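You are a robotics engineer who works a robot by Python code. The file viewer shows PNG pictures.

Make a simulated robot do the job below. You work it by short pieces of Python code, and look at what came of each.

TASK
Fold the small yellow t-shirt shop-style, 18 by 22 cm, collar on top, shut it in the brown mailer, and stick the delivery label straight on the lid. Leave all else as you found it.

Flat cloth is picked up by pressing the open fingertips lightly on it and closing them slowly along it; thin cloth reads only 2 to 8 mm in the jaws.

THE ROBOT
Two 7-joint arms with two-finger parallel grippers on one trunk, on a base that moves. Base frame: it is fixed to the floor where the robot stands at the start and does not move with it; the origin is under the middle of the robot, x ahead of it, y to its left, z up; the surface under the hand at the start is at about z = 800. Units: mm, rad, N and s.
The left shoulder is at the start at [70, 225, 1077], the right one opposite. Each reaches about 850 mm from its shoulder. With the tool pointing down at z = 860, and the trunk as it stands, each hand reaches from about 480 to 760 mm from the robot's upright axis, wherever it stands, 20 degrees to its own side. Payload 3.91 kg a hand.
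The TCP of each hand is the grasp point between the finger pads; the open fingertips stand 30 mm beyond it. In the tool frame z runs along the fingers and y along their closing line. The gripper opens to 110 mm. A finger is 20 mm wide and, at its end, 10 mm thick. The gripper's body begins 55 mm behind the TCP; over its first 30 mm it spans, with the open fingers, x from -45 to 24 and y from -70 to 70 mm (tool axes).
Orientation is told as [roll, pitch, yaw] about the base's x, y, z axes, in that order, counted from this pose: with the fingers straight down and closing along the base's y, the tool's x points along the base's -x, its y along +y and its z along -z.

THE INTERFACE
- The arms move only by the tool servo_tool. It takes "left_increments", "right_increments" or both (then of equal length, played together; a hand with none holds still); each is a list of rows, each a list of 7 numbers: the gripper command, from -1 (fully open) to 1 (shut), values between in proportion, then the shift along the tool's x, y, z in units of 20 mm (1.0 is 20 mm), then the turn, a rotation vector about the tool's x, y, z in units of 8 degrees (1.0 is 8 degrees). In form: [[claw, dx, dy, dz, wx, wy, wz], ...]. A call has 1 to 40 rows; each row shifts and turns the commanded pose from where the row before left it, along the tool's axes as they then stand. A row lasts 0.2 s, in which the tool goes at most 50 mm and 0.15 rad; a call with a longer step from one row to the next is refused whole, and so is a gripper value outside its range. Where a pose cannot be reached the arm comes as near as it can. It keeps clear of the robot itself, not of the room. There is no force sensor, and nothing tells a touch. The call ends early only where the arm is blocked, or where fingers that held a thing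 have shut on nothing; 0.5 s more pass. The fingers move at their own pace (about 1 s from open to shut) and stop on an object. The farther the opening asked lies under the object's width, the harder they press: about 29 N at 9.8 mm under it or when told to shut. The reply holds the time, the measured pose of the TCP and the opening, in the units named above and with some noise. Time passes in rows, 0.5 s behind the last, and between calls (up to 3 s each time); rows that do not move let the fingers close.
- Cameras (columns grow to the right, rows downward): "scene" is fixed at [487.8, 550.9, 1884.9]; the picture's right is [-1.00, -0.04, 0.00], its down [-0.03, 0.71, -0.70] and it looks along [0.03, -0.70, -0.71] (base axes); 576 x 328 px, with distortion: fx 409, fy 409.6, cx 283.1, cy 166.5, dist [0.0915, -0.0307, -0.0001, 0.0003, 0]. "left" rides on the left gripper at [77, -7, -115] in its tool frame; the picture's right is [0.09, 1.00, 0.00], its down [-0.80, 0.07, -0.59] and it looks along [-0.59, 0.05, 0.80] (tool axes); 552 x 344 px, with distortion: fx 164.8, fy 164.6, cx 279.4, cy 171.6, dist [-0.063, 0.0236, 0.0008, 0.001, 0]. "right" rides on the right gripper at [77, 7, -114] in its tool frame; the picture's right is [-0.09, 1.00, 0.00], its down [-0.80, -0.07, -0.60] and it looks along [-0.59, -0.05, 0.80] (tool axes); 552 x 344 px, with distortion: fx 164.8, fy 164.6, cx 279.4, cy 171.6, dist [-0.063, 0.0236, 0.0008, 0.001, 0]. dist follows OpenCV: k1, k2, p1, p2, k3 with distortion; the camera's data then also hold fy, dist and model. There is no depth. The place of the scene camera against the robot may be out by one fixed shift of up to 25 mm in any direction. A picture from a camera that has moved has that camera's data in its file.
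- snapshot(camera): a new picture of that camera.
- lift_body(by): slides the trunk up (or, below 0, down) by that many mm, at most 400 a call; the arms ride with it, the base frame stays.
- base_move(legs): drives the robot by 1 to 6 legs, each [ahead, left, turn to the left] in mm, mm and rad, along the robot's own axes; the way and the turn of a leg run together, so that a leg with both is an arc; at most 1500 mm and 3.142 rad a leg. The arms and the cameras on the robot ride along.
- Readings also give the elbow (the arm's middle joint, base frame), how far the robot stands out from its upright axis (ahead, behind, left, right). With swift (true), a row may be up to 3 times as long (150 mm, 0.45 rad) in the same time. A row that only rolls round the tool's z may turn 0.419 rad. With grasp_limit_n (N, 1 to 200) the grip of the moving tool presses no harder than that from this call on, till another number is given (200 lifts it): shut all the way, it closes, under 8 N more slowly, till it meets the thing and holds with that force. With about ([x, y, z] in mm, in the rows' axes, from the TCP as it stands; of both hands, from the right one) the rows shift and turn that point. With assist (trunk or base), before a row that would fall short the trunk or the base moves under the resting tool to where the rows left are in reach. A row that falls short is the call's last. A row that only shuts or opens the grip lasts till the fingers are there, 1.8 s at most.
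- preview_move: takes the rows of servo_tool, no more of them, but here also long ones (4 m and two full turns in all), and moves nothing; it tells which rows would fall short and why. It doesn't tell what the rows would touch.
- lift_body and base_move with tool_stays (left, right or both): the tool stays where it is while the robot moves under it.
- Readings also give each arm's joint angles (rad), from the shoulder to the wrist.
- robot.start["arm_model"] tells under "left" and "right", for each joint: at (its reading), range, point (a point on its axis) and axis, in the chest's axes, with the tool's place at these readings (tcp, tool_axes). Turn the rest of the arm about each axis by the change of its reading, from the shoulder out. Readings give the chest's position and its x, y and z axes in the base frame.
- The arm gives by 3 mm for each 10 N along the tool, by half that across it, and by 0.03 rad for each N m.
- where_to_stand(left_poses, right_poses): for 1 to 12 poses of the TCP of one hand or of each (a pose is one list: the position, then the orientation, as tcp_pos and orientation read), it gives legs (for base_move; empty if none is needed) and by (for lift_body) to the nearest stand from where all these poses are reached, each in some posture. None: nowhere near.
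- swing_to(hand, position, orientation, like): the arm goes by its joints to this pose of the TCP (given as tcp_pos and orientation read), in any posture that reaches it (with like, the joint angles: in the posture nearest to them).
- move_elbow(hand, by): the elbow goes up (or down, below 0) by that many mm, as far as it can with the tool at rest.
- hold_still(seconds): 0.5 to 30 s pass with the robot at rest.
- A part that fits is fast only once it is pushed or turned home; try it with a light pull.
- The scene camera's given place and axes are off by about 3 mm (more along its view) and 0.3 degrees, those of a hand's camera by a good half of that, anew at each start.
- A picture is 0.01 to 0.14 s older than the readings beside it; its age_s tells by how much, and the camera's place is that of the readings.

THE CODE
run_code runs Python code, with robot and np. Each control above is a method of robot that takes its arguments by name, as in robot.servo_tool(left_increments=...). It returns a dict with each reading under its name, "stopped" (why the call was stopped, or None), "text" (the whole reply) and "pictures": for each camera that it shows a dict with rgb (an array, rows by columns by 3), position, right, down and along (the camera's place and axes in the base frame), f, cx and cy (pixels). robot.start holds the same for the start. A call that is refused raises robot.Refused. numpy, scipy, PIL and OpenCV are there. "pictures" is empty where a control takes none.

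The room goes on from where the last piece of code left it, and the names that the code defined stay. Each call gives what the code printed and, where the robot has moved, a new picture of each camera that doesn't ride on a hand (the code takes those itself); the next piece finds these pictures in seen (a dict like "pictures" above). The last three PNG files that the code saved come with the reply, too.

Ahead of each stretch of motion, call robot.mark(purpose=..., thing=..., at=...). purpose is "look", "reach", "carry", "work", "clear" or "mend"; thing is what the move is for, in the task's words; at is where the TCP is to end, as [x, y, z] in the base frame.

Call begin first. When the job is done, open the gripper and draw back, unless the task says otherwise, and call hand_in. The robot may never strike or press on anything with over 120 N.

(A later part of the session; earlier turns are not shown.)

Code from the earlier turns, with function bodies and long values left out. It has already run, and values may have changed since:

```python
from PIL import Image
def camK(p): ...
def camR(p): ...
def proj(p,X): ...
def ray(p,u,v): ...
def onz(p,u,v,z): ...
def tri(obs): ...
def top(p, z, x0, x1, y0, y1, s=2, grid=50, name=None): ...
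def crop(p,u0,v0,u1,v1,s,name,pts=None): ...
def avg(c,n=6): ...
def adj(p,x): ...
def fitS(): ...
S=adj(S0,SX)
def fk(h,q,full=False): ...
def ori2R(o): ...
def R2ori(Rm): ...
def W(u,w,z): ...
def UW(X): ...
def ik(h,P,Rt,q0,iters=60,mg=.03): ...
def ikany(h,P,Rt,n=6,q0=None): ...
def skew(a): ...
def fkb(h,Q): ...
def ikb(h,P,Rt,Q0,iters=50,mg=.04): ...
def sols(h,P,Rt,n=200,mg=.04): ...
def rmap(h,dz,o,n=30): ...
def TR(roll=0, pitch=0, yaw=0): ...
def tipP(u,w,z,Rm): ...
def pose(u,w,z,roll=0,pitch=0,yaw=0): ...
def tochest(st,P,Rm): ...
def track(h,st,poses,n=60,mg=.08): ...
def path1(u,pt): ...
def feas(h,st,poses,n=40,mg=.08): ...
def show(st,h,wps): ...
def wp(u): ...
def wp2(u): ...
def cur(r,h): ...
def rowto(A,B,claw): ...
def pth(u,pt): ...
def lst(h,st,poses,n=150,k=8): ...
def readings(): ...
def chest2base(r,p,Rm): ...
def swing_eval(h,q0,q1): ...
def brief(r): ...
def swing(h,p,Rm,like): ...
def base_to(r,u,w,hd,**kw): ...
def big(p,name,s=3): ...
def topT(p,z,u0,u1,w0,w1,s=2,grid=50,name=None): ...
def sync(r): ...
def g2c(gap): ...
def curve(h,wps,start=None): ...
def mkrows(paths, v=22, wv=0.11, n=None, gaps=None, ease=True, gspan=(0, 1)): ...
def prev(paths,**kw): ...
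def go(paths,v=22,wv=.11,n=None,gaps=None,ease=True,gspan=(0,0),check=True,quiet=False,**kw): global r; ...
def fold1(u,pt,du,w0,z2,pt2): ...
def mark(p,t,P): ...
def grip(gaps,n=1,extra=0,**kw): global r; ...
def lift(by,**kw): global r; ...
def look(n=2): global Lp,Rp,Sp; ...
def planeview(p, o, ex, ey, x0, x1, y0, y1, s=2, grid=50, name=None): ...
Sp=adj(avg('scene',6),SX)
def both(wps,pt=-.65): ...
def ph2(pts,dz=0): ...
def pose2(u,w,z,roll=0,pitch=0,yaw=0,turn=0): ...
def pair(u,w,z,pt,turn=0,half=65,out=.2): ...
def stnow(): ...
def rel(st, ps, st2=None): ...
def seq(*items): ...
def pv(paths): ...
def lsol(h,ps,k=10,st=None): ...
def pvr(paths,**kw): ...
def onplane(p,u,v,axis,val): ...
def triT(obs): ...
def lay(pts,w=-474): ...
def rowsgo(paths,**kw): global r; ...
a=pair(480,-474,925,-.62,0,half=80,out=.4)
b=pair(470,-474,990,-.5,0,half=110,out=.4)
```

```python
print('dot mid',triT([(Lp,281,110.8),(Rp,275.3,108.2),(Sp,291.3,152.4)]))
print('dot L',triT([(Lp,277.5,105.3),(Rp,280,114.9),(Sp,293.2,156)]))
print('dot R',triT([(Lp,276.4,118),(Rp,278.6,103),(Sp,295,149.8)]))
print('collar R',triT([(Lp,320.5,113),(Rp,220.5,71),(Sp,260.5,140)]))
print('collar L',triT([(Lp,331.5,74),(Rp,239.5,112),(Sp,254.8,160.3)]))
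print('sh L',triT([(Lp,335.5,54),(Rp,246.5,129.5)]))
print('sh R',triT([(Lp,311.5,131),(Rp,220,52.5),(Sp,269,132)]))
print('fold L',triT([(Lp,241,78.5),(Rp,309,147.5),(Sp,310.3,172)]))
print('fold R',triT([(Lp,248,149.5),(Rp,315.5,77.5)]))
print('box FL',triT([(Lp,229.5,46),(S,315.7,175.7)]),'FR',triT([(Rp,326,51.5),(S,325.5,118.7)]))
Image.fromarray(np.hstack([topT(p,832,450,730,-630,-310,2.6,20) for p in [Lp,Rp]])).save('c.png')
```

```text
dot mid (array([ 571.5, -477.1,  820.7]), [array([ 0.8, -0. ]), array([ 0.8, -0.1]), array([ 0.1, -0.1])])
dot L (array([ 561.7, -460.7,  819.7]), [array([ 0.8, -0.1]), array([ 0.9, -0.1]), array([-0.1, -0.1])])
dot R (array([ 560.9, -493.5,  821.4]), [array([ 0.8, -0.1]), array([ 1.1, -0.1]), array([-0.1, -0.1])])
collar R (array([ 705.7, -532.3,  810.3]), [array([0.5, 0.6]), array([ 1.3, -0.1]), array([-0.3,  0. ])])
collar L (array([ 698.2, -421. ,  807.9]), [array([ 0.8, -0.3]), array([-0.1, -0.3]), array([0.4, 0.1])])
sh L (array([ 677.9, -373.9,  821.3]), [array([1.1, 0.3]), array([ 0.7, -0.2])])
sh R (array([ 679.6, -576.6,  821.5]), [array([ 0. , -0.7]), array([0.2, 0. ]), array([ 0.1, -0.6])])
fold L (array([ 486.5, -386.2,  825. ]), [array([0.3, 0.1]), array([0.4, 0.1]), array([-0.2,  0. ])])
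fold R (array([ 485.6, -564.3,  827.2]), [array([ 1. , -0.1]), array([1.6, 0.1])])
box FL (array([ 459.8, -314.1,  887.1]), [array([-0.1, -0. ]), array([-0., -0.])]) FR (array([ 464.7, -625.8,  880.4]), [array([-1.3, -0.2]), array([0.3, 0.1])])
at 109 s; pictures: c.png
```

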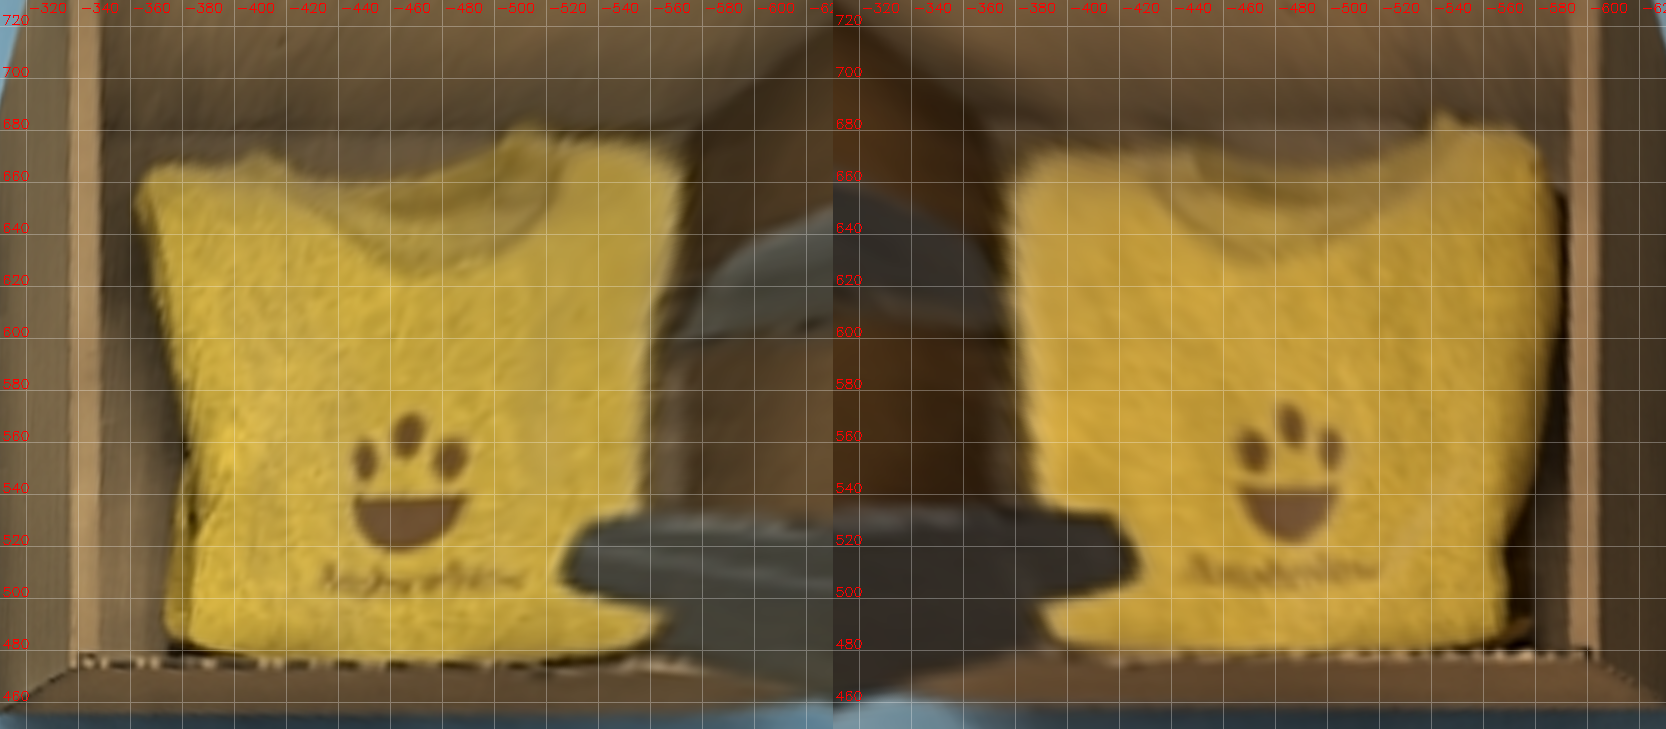

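```python
def sq(wl,wr,z,ol,orr,u=633,pt=0): return {'left':pose2(u,wl,z,-ol,pt,-np.pi/2),'right':pose2(u,wr,z,orr,pt,np.pi/2)}
SQ=(101.4,-472.7,0,1255)
p=seq((SQ,sq(-352,-598,930,.15,.1,590,-.25)),(SQ,sq(-351,-600,895,.08,0)),(SQ,sq(-351,-600,809,.08,0)),(SQ,sq(-386,-568,809,.18,.18)))
print(pvr(p))
p=seq((None,sq(-352,-598,930,.15,.1,590,-.25)),(None,sq(-351,-600,895,.08,0)),(None,sq(-351,-600,809,.08,0)),(None,sq(-386,-568,809,.18,.18)))
print(pvr(p))
```

```text
every row is in reach
every row is in reach
at 109 s; pictures: scene
```

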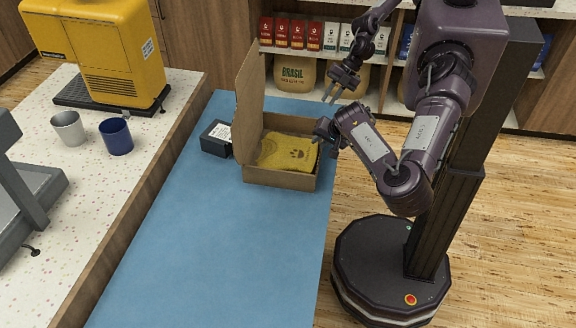

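```python
mark('work','yellow t-shirt',sq(-386,-568,809,.18,.18)['left'][0])
go(seq((None,sq(-352,-598,930,.15,.1,590,-.25)),(None,sq(-351,-600,890,.08,0))),v=28,gaps={'left':58,'right':58},gspan=(0,.5))
look(4)
big(Lp,'a.png',2);big(Rp,'b.png',2)
Image.fromarray(np.hstack([topT(Lp,882,560,730,-400,-290,5,10),topT(Rp,882,560,730,-650,-540,5,10)])).save('c.png')
```

```text
t 111.8 stopped None
 left tip(uwz) [ 632.1 -351.3  889.7] ori [ 0.   -0.07 -1.56] gap 57.8 q [ 1.23  0.47 -1.52  1.27 -1.32 -0.21  0.75]
 right tip(uwz) [ 632.8 -599.5  889.1] ori [0.   0.   1.57] gap 57.4 q [ 1.27  0.44 -1.59  1.25 -1.34 -0.22  0.8 ]
 base uw [ 101.4 -472.7] hd 0.001 chest z 1334.3
at 112 s; pictures: scene, a.png, b.png, c.png
```

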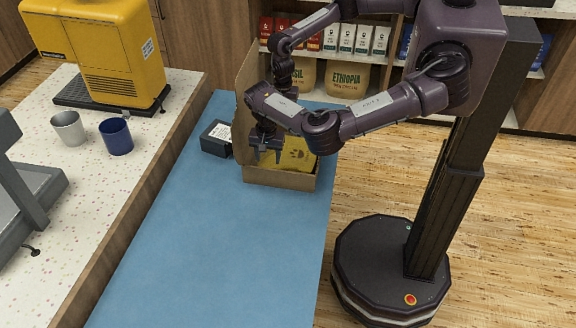

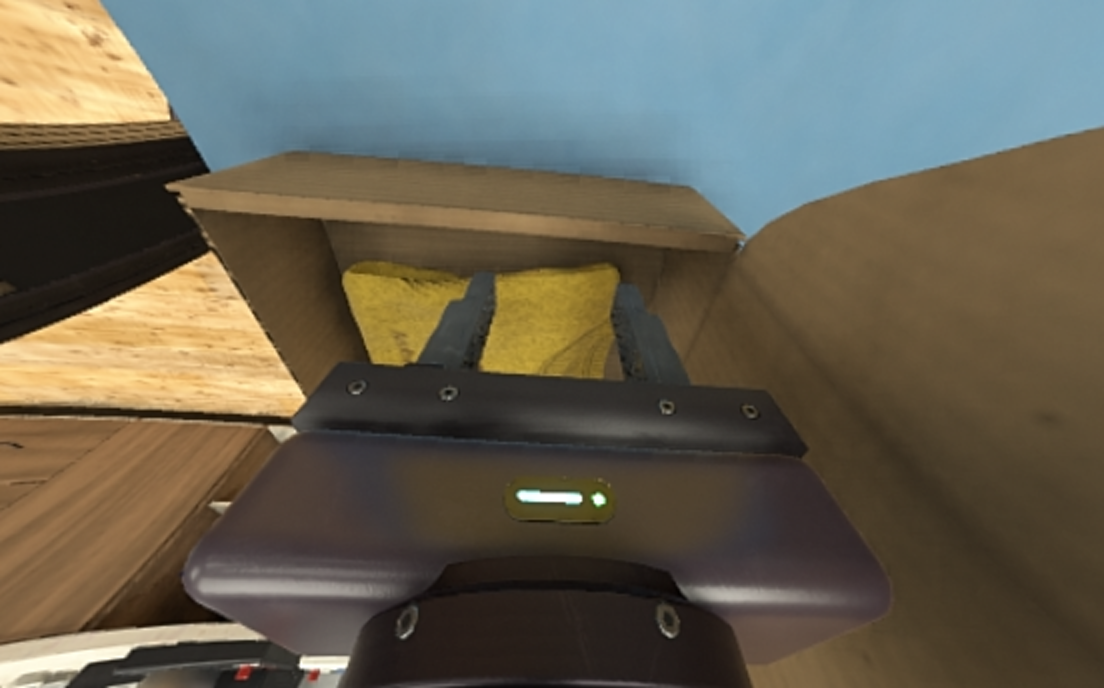

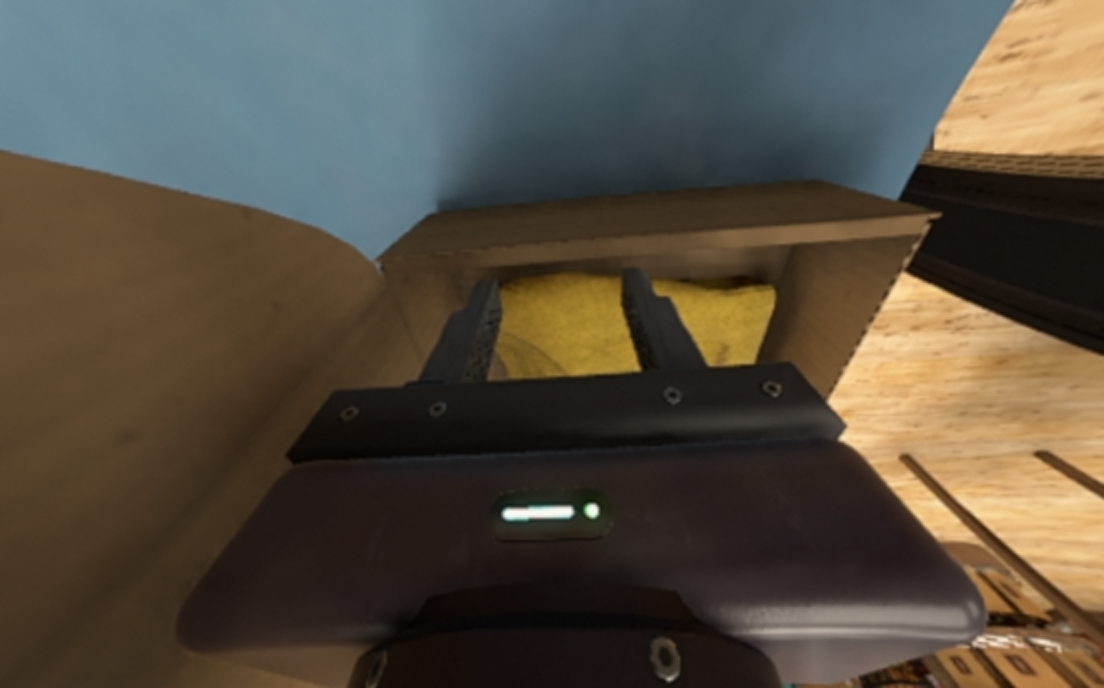

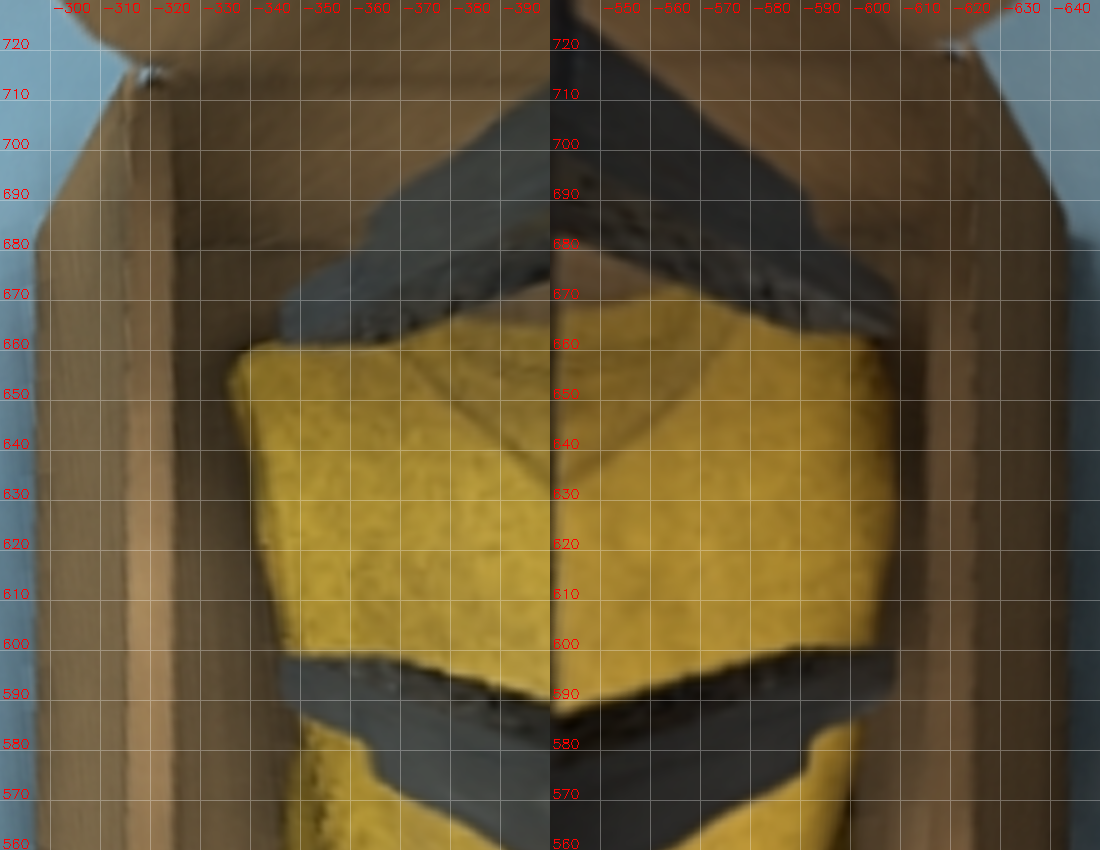

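```python
go(seq((None,sq(-351,-600,830,.08,0)),(None,sq(-354,-599,809,.08,0))),v=20,quiet=True)
go(seq((None,sq(-387,-567,809,.17,.17))),v=8)
look(4)
big(Lp,'a.png',2);big(Rp,'b.png',2);crop(Sp,235,110,335,190,10,'c.png')
```

```text
t 115.9 stopped None
 left tip(uwz) [ 633.2 -386.   808.6] ori [-0.   -0.17 -1.56] gap 57.8 q [ 1.09  0.36 -1.54  1.05 -1.11 -0.18  0.6 ]
 right tip(uwz) [ 633.3 -566.6  808.2] ori [ 0.   -0.17  1.57] gap 57.4 q [ 1.11  0.39 -1.59  1.07 -1.08 -0.14  0.61]
 base uw [ 101.4 -472.7] hd 0.001 chest z 1334.3
at 116 s; pictures: scene, a.png, b.png, c.png
```

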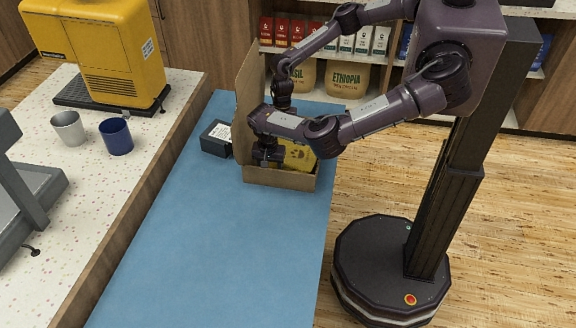

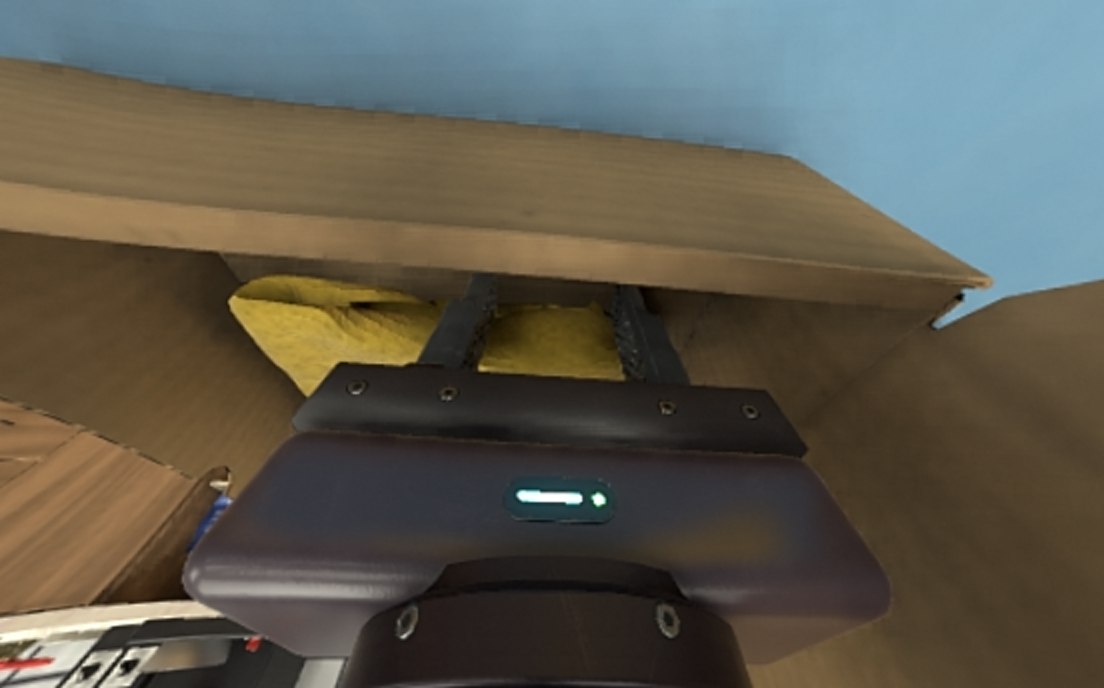

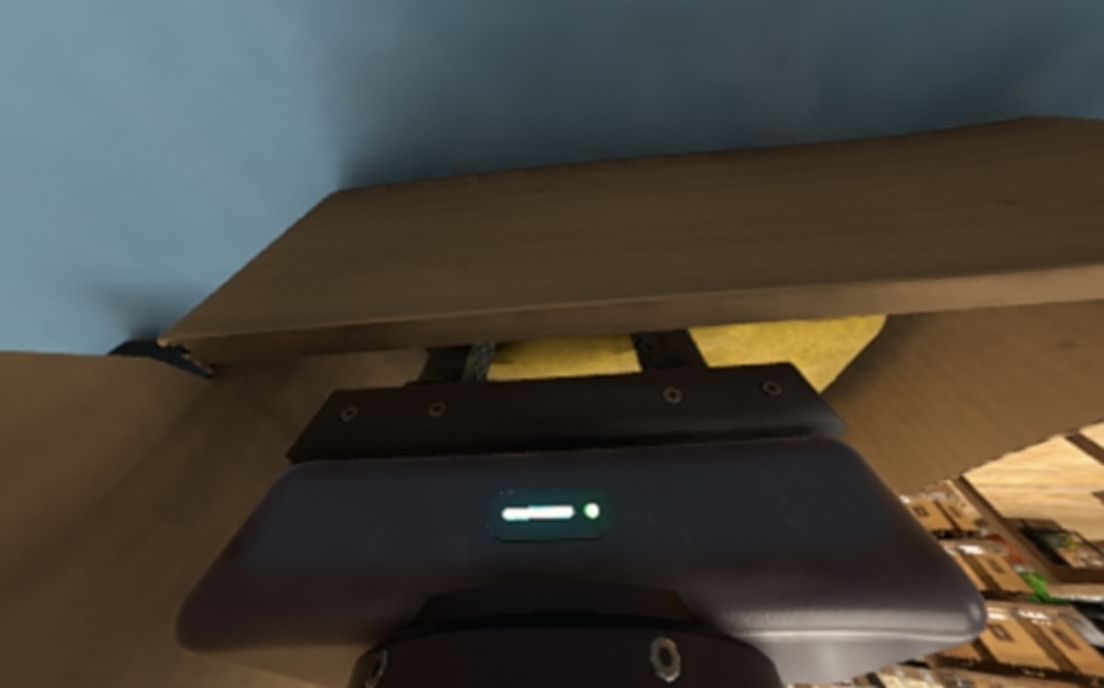

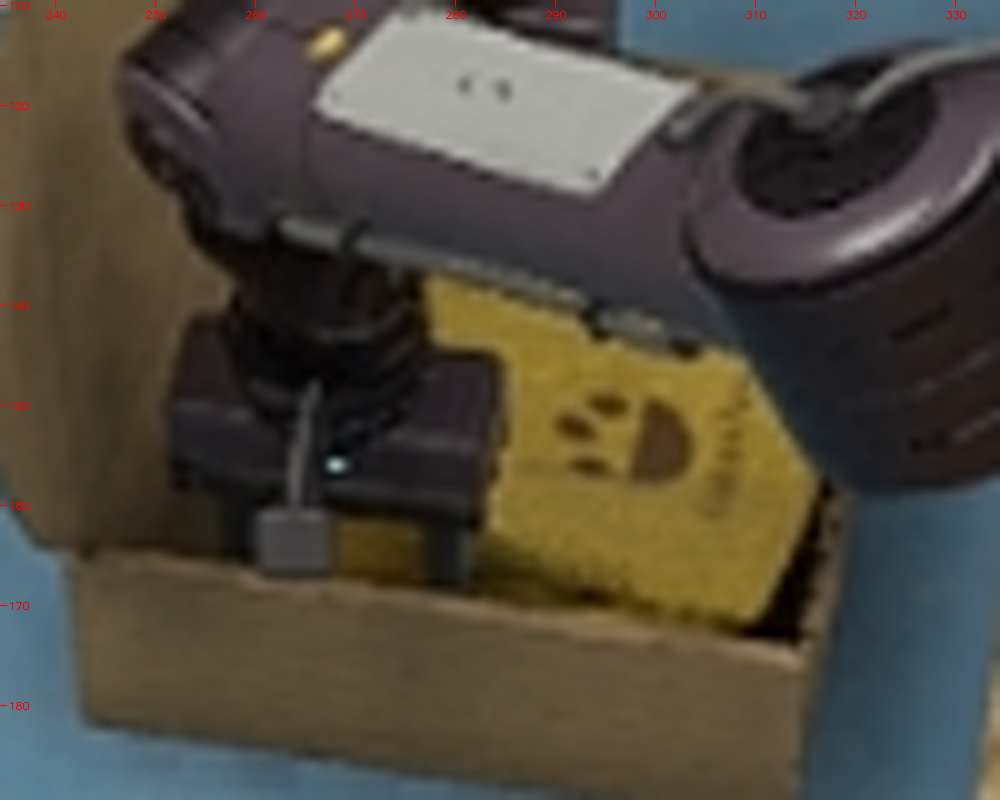

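```python
e=sq(-352,-590,965,.35,.35,560,-.3)
mark('clear','yellow t-shirt',e['left'][0])
go(seq((None,sq(-366,-587,814,.1,.08)),(None,sq(-360,-590,895,.12,.1,625)),(None,e)),v=24)
look(6)
crop(Lp,200,20,380,190,6,'a.png');crop(Rp,180,20,360,190,6,'b.png')
Image.fromarray(np.hstack([topT(p,824,450,730,-630,-310,1.8,20) for p in [Lp,Rp,Sp]])).save('c.png')
```

```text
t 118.7 stopped None
 left tip(uwz) [ 560.1 -351.2  965.4] ori [ 0.32 -0.33 -1.67] gap 57.8 q [ 1.08  1.   -1.36  2.04 -1.01 -0.34  0.78]
 right tip(uwz) [ 559.3 -589.7  964.5] ori [-0.32 -0.33  1.68] gap 57.4 q [ 1.13  1.01 -1.43  2.05 -0.98 -0.34  0.8 ]
 base uw [ 101.4 -472.7] hd 0.001 chest z 1334.4
at 119 s; pictures: scene, a.png, b.png, c.png
```

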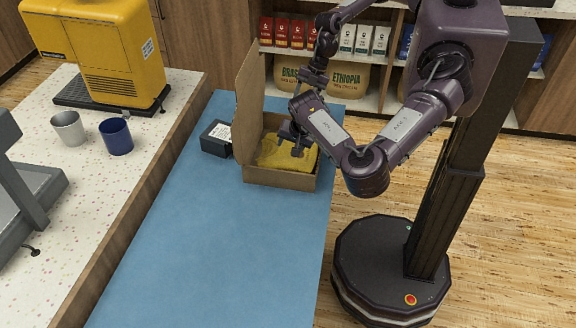

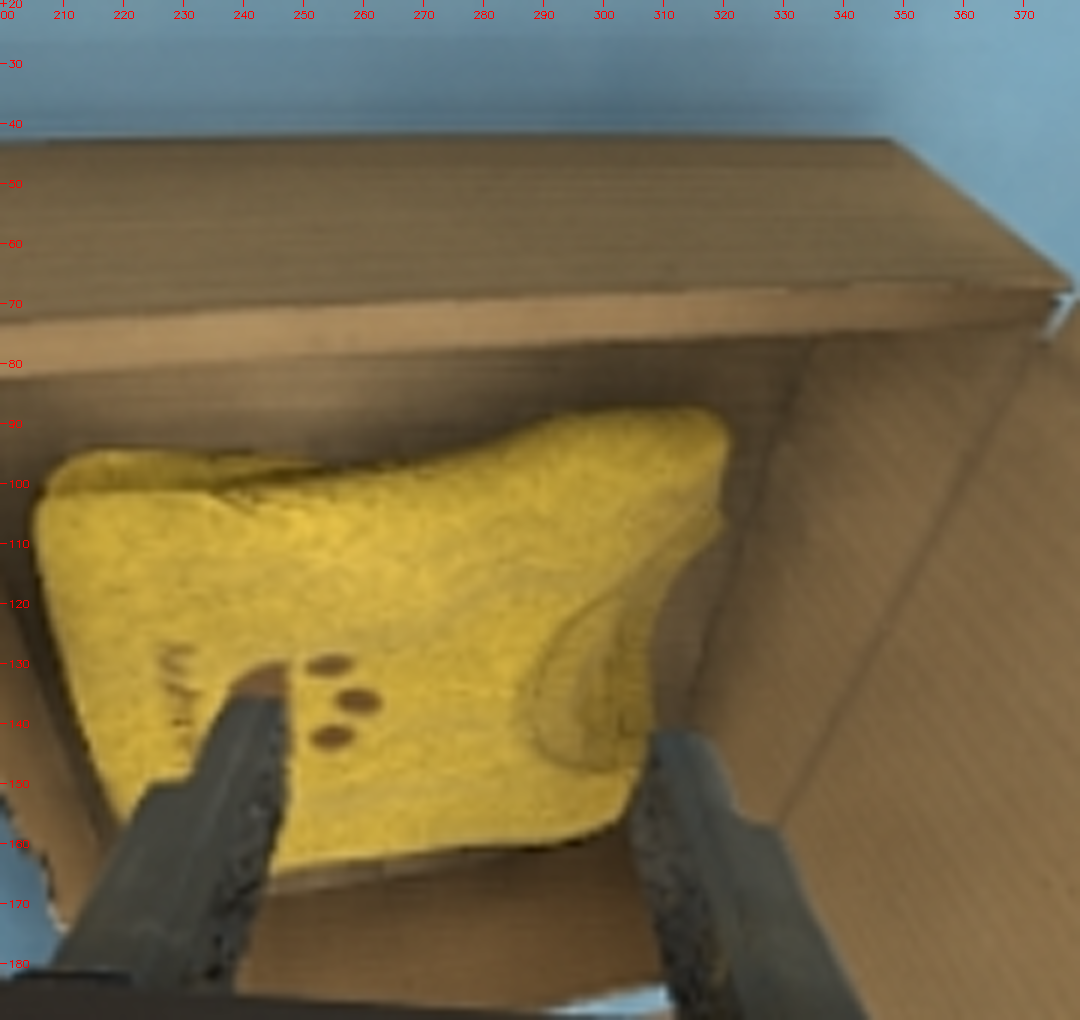

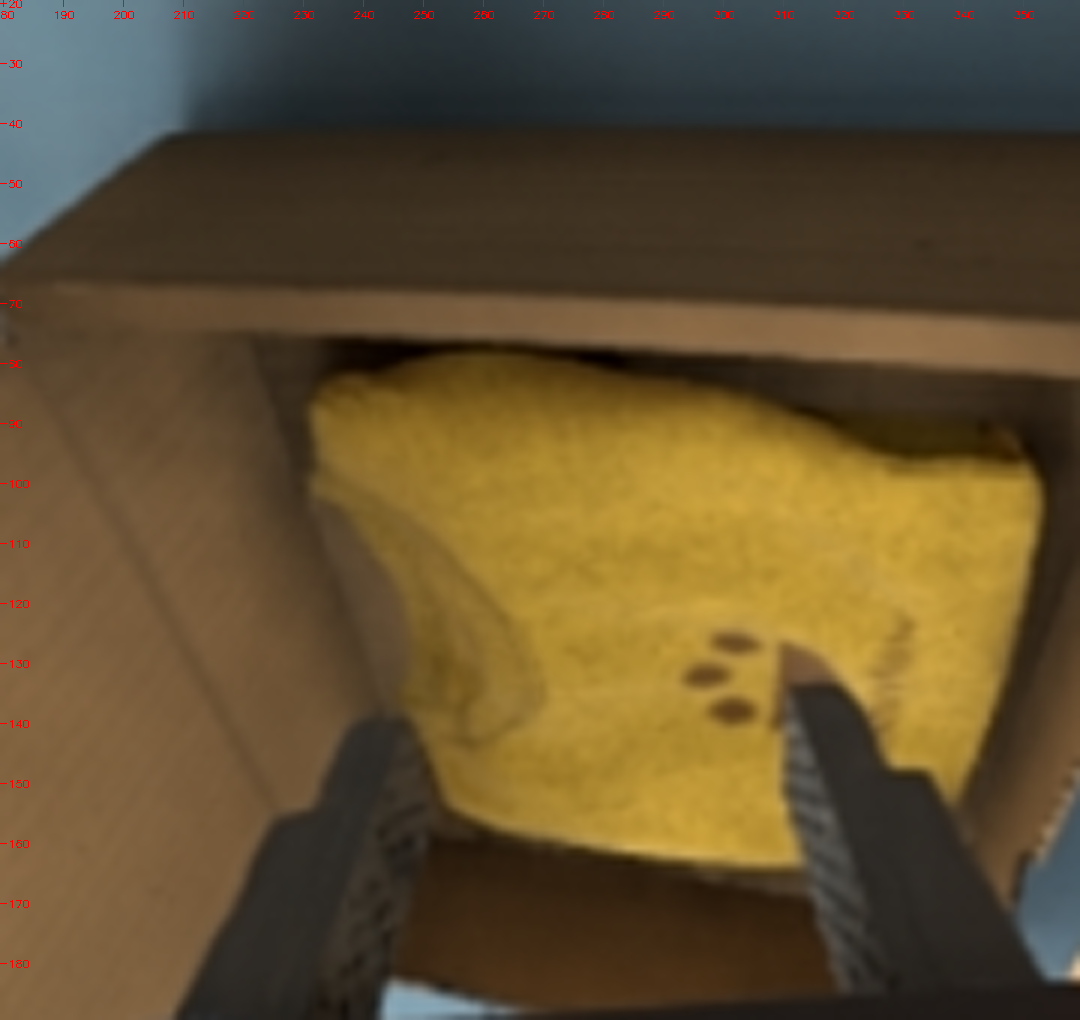

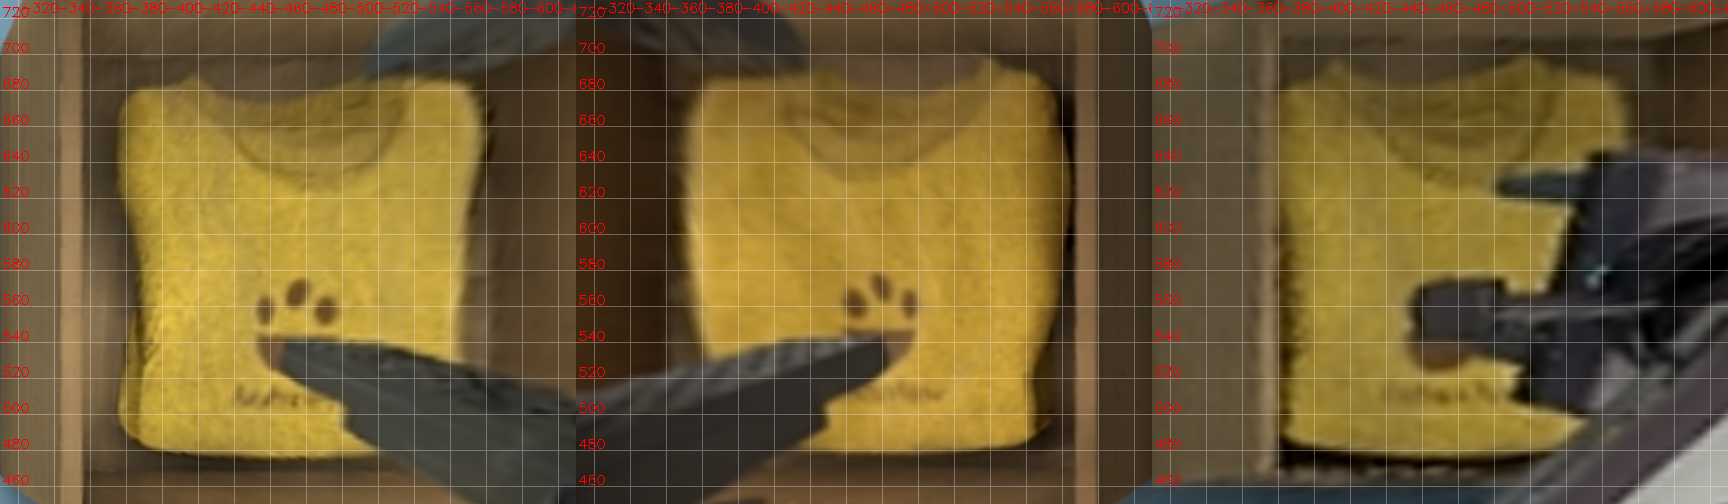

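```python
def sq2(wl,wr,z,ol,orr,du=0,pt=0): return {'left':pose2(645+du,wl,z,-ol,pt-.06,-np.pi/2),'right':pose2(632+du,wr,z,orr,pt,np.pi/2)}
mark('work','yellow t-shirt',sq2(-408,-543,812,.3,.3)['left'][0])
go(seq((None,sq2(-353,-600,900,.1,0,-5)),(None,sq2(-354,-600,835,.08,0)),(None,sq2(-358,-598,812,.08,0))),v=24,gaps={'left':22,'right':22},gspan=(0,.4),quiet=True)
go(seq((None,sq2(-385,-570,812,.16,.16)),(None,sq2(-408,-543,812,.3,.3))),v=9)
r=robot.hold_still(seconds=1.5)
look(4)
big(Lp,'a.png',2);big(Rp,'b.png',2);crop(Sp,235,110,335,190,10,'c.png')
```

```text
t 122.9 stopped None
 left tip(uwz) [ 646.  -407.   811.7] ori [ 0.06 -0.3  -1.58] gap 21.7 q [ 1.05  0.4  -1.5   1.08 -0.99 -0.13  0.54]
 right tip(uwz) [ 632.3 -543.1  811.7] ori [-0.   -0.3   1.57] gap 21.7 q [ 1.1   0.42 -1.6   1.11 -0.99 -0.04  0.62]
 base uw [ 101.4 -472.7] hd 0.001 chest z 1334.6
at 125 s; pictures: scene, a.png, b.png, c.png
```

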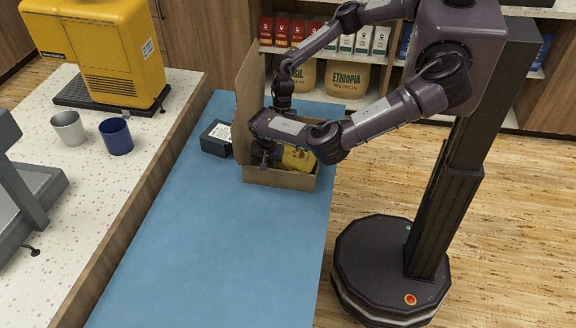

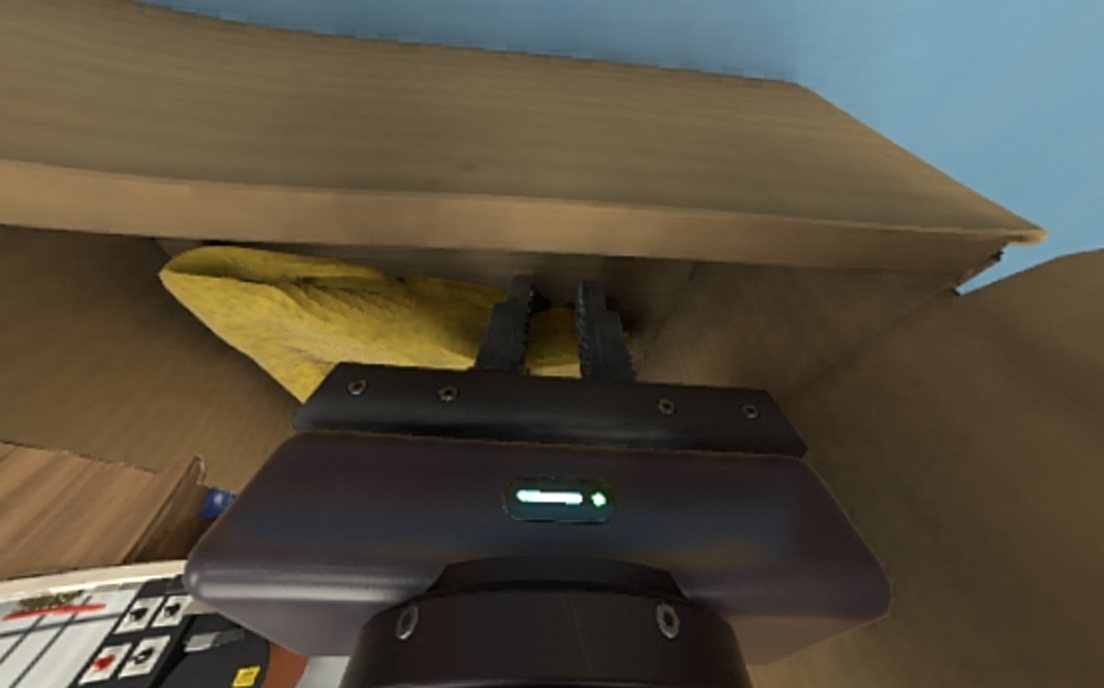

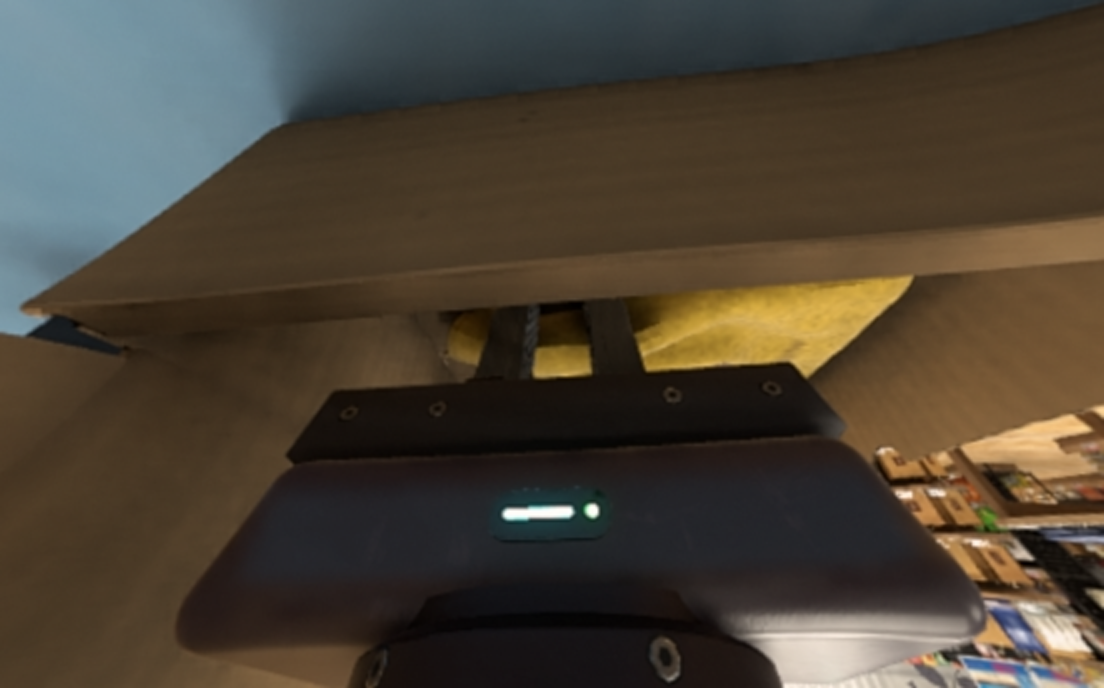

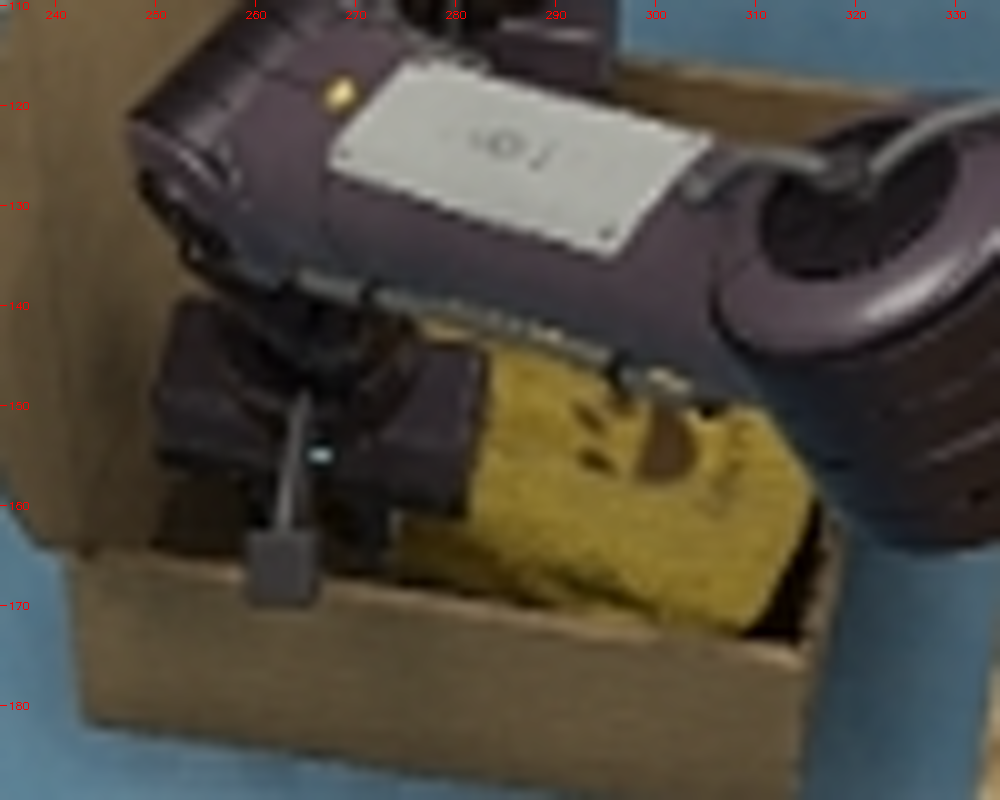

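```python
e=sq(-350,-592,975,.35,.35,540,-.3)
mark('clear','yellow t-shirt',e['left'][0])
go(seq((None,sq2(-385,-567,825,.2,.2)),(None,sq2(-364,-588,895,.2,.2,-15)),(None,e)),v=20)
look(6)
crop(Lp,200,20,380,190,6,'a.png');crop(Rp,180,20,360,190,6,'b.png')
Image.fromarray(np.hstack([topT(p,824,450,730,-630,-310,1.8,20) for p in [Lp,Rp,Sp]])).save('c.png')
```

```text
t 127.6 stopped None
 left tip(uwz) [ 539.7 -349.5  974.7] ori [ 0.32 -0.34 -1.67] gap 21.7 q [ 1.07  1.05 -1.35  2.13 -1.03 -0.35  0.82]
 right tip(uwz) [ 539.1 -591.9  974.6] ori [-0.32 -0.34  1.67] gap 21.7 q [ 1.14  1.06 -1.44  2.14 -0.99 -0.35  0.85]
 base uw [ 101.4 -472.7] hd 0.001 chest z 1333.9
at 128 s; pictures: scene, a.png, b.png, c.png
```

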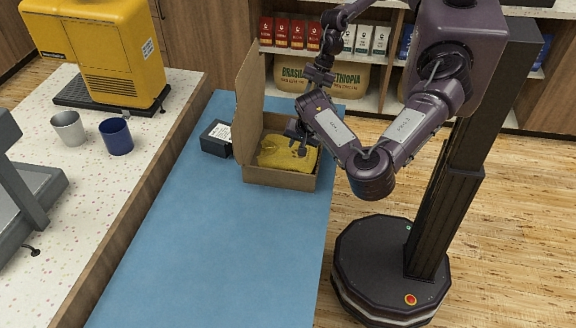

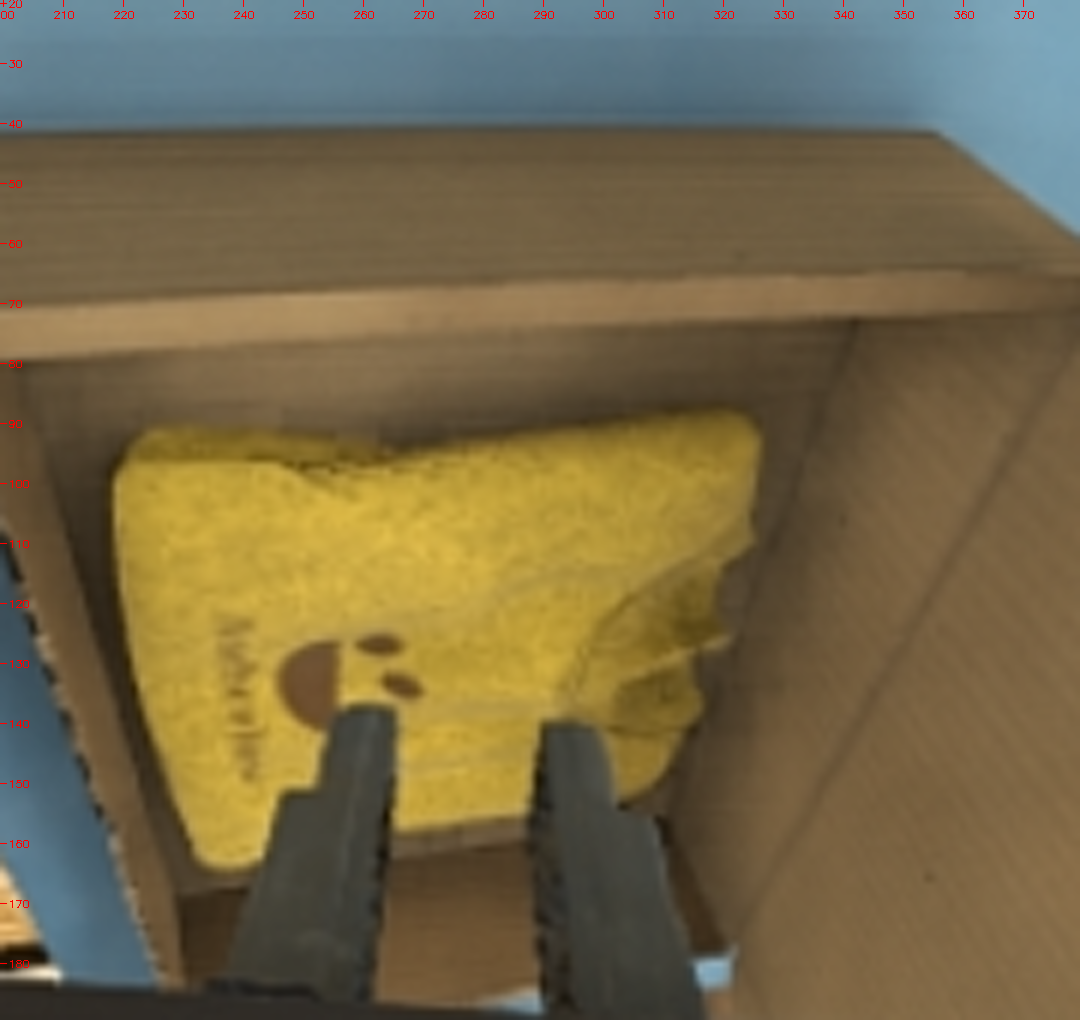

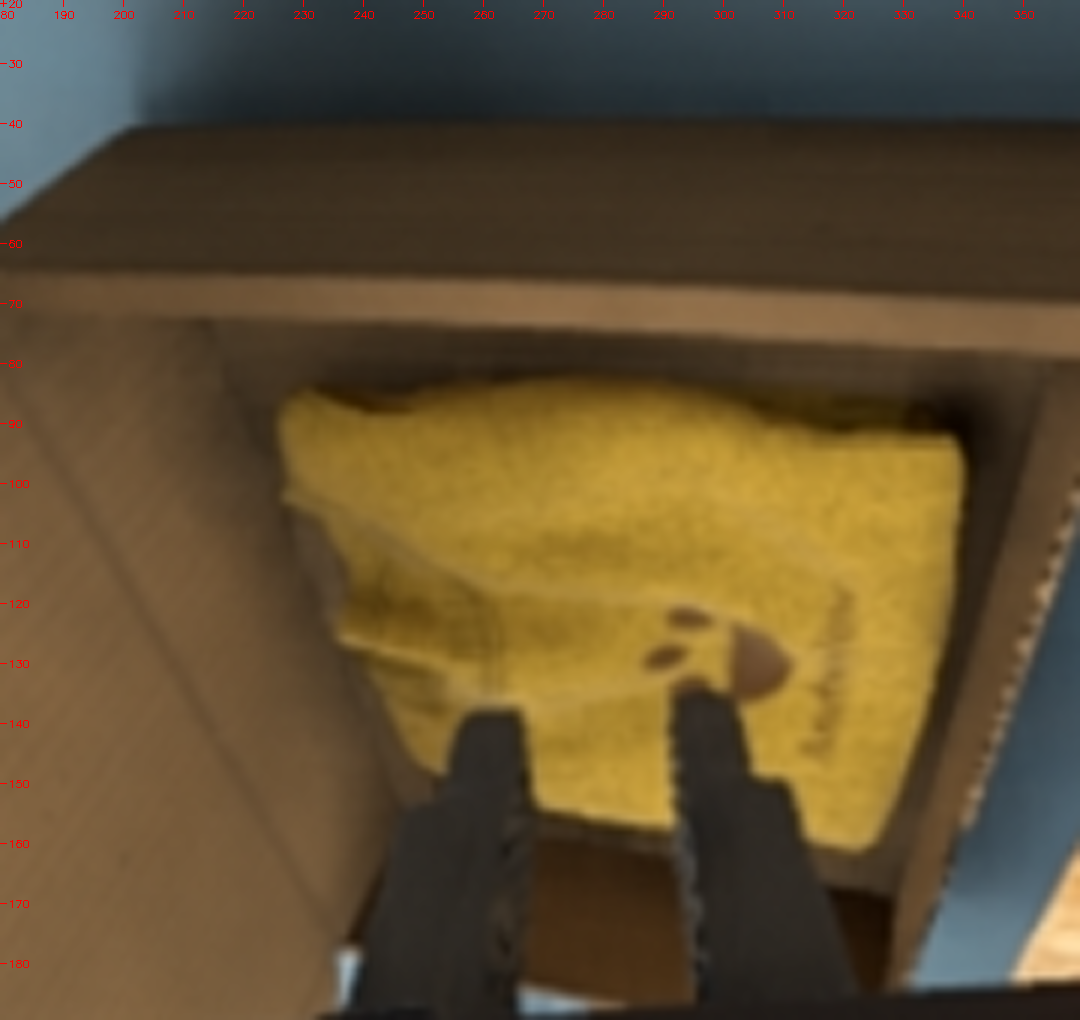

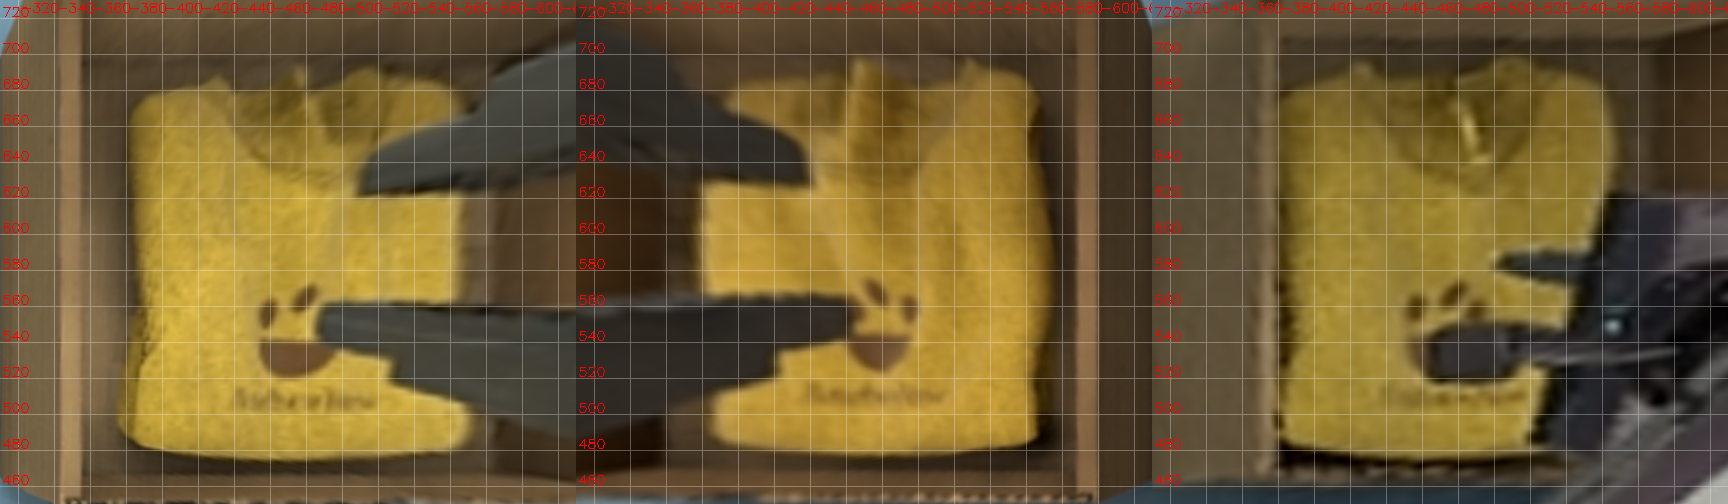

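```python
print('ridge tip',triT([(Lp,321.5,126),(Rp,235.8,125.5)]))
print('dot mid',triT([(Lp,266.3,133.7),(Rp,290.3,129)]))
print('collar R',triT([(Lp,316.5,137),(Rp,226.5,102)]))
print('sh R',triT([(Lp,309,150),(Rp,229,85)]))
print('fold R',triT([(Lp,233.5,163.5),(Rp,339,92.5)]),'fold L',triT([(Lp,220,96.5),(Rp,324.5,160.5)]))
Image.fromarray(np.hstack([topT(p,818,450,730,-630,-310,2.6,20) for p in [Lp,Rp]])).save('c.png')
crop(Sp,245,120,325,180,14,'a.png')
```

```text
ridge tip (array([ 692.4, -472.8,  827.9]), [array([0.5, 0.2]), array([ 0.5, -0.2])])
dot mid (array([ 565.3, -478.2,  824.6]), [array([0.9, 0.1]), array([ 0.9, -0. ])])
collar R (array([ 701.9, -523.6,  814.2]), [array([0.9, 0.3]), array([ 1.2, -0.4])])
sh R (array([ 683.8, -562.7,  819.5]), [array([-0.8, -0.2]), array([-1.1,  0.3])])
fold R (array([ 484.3, -564.9,  823.3]), [array([ 0.9, -0.2]), array([1.5, 0.2])]) fold L (array([ 485.7, -385.9,  820.3]), [array([ 0., -0.]), array([0., 0.])])
at 128 s; pictures: c.png, a.png
```

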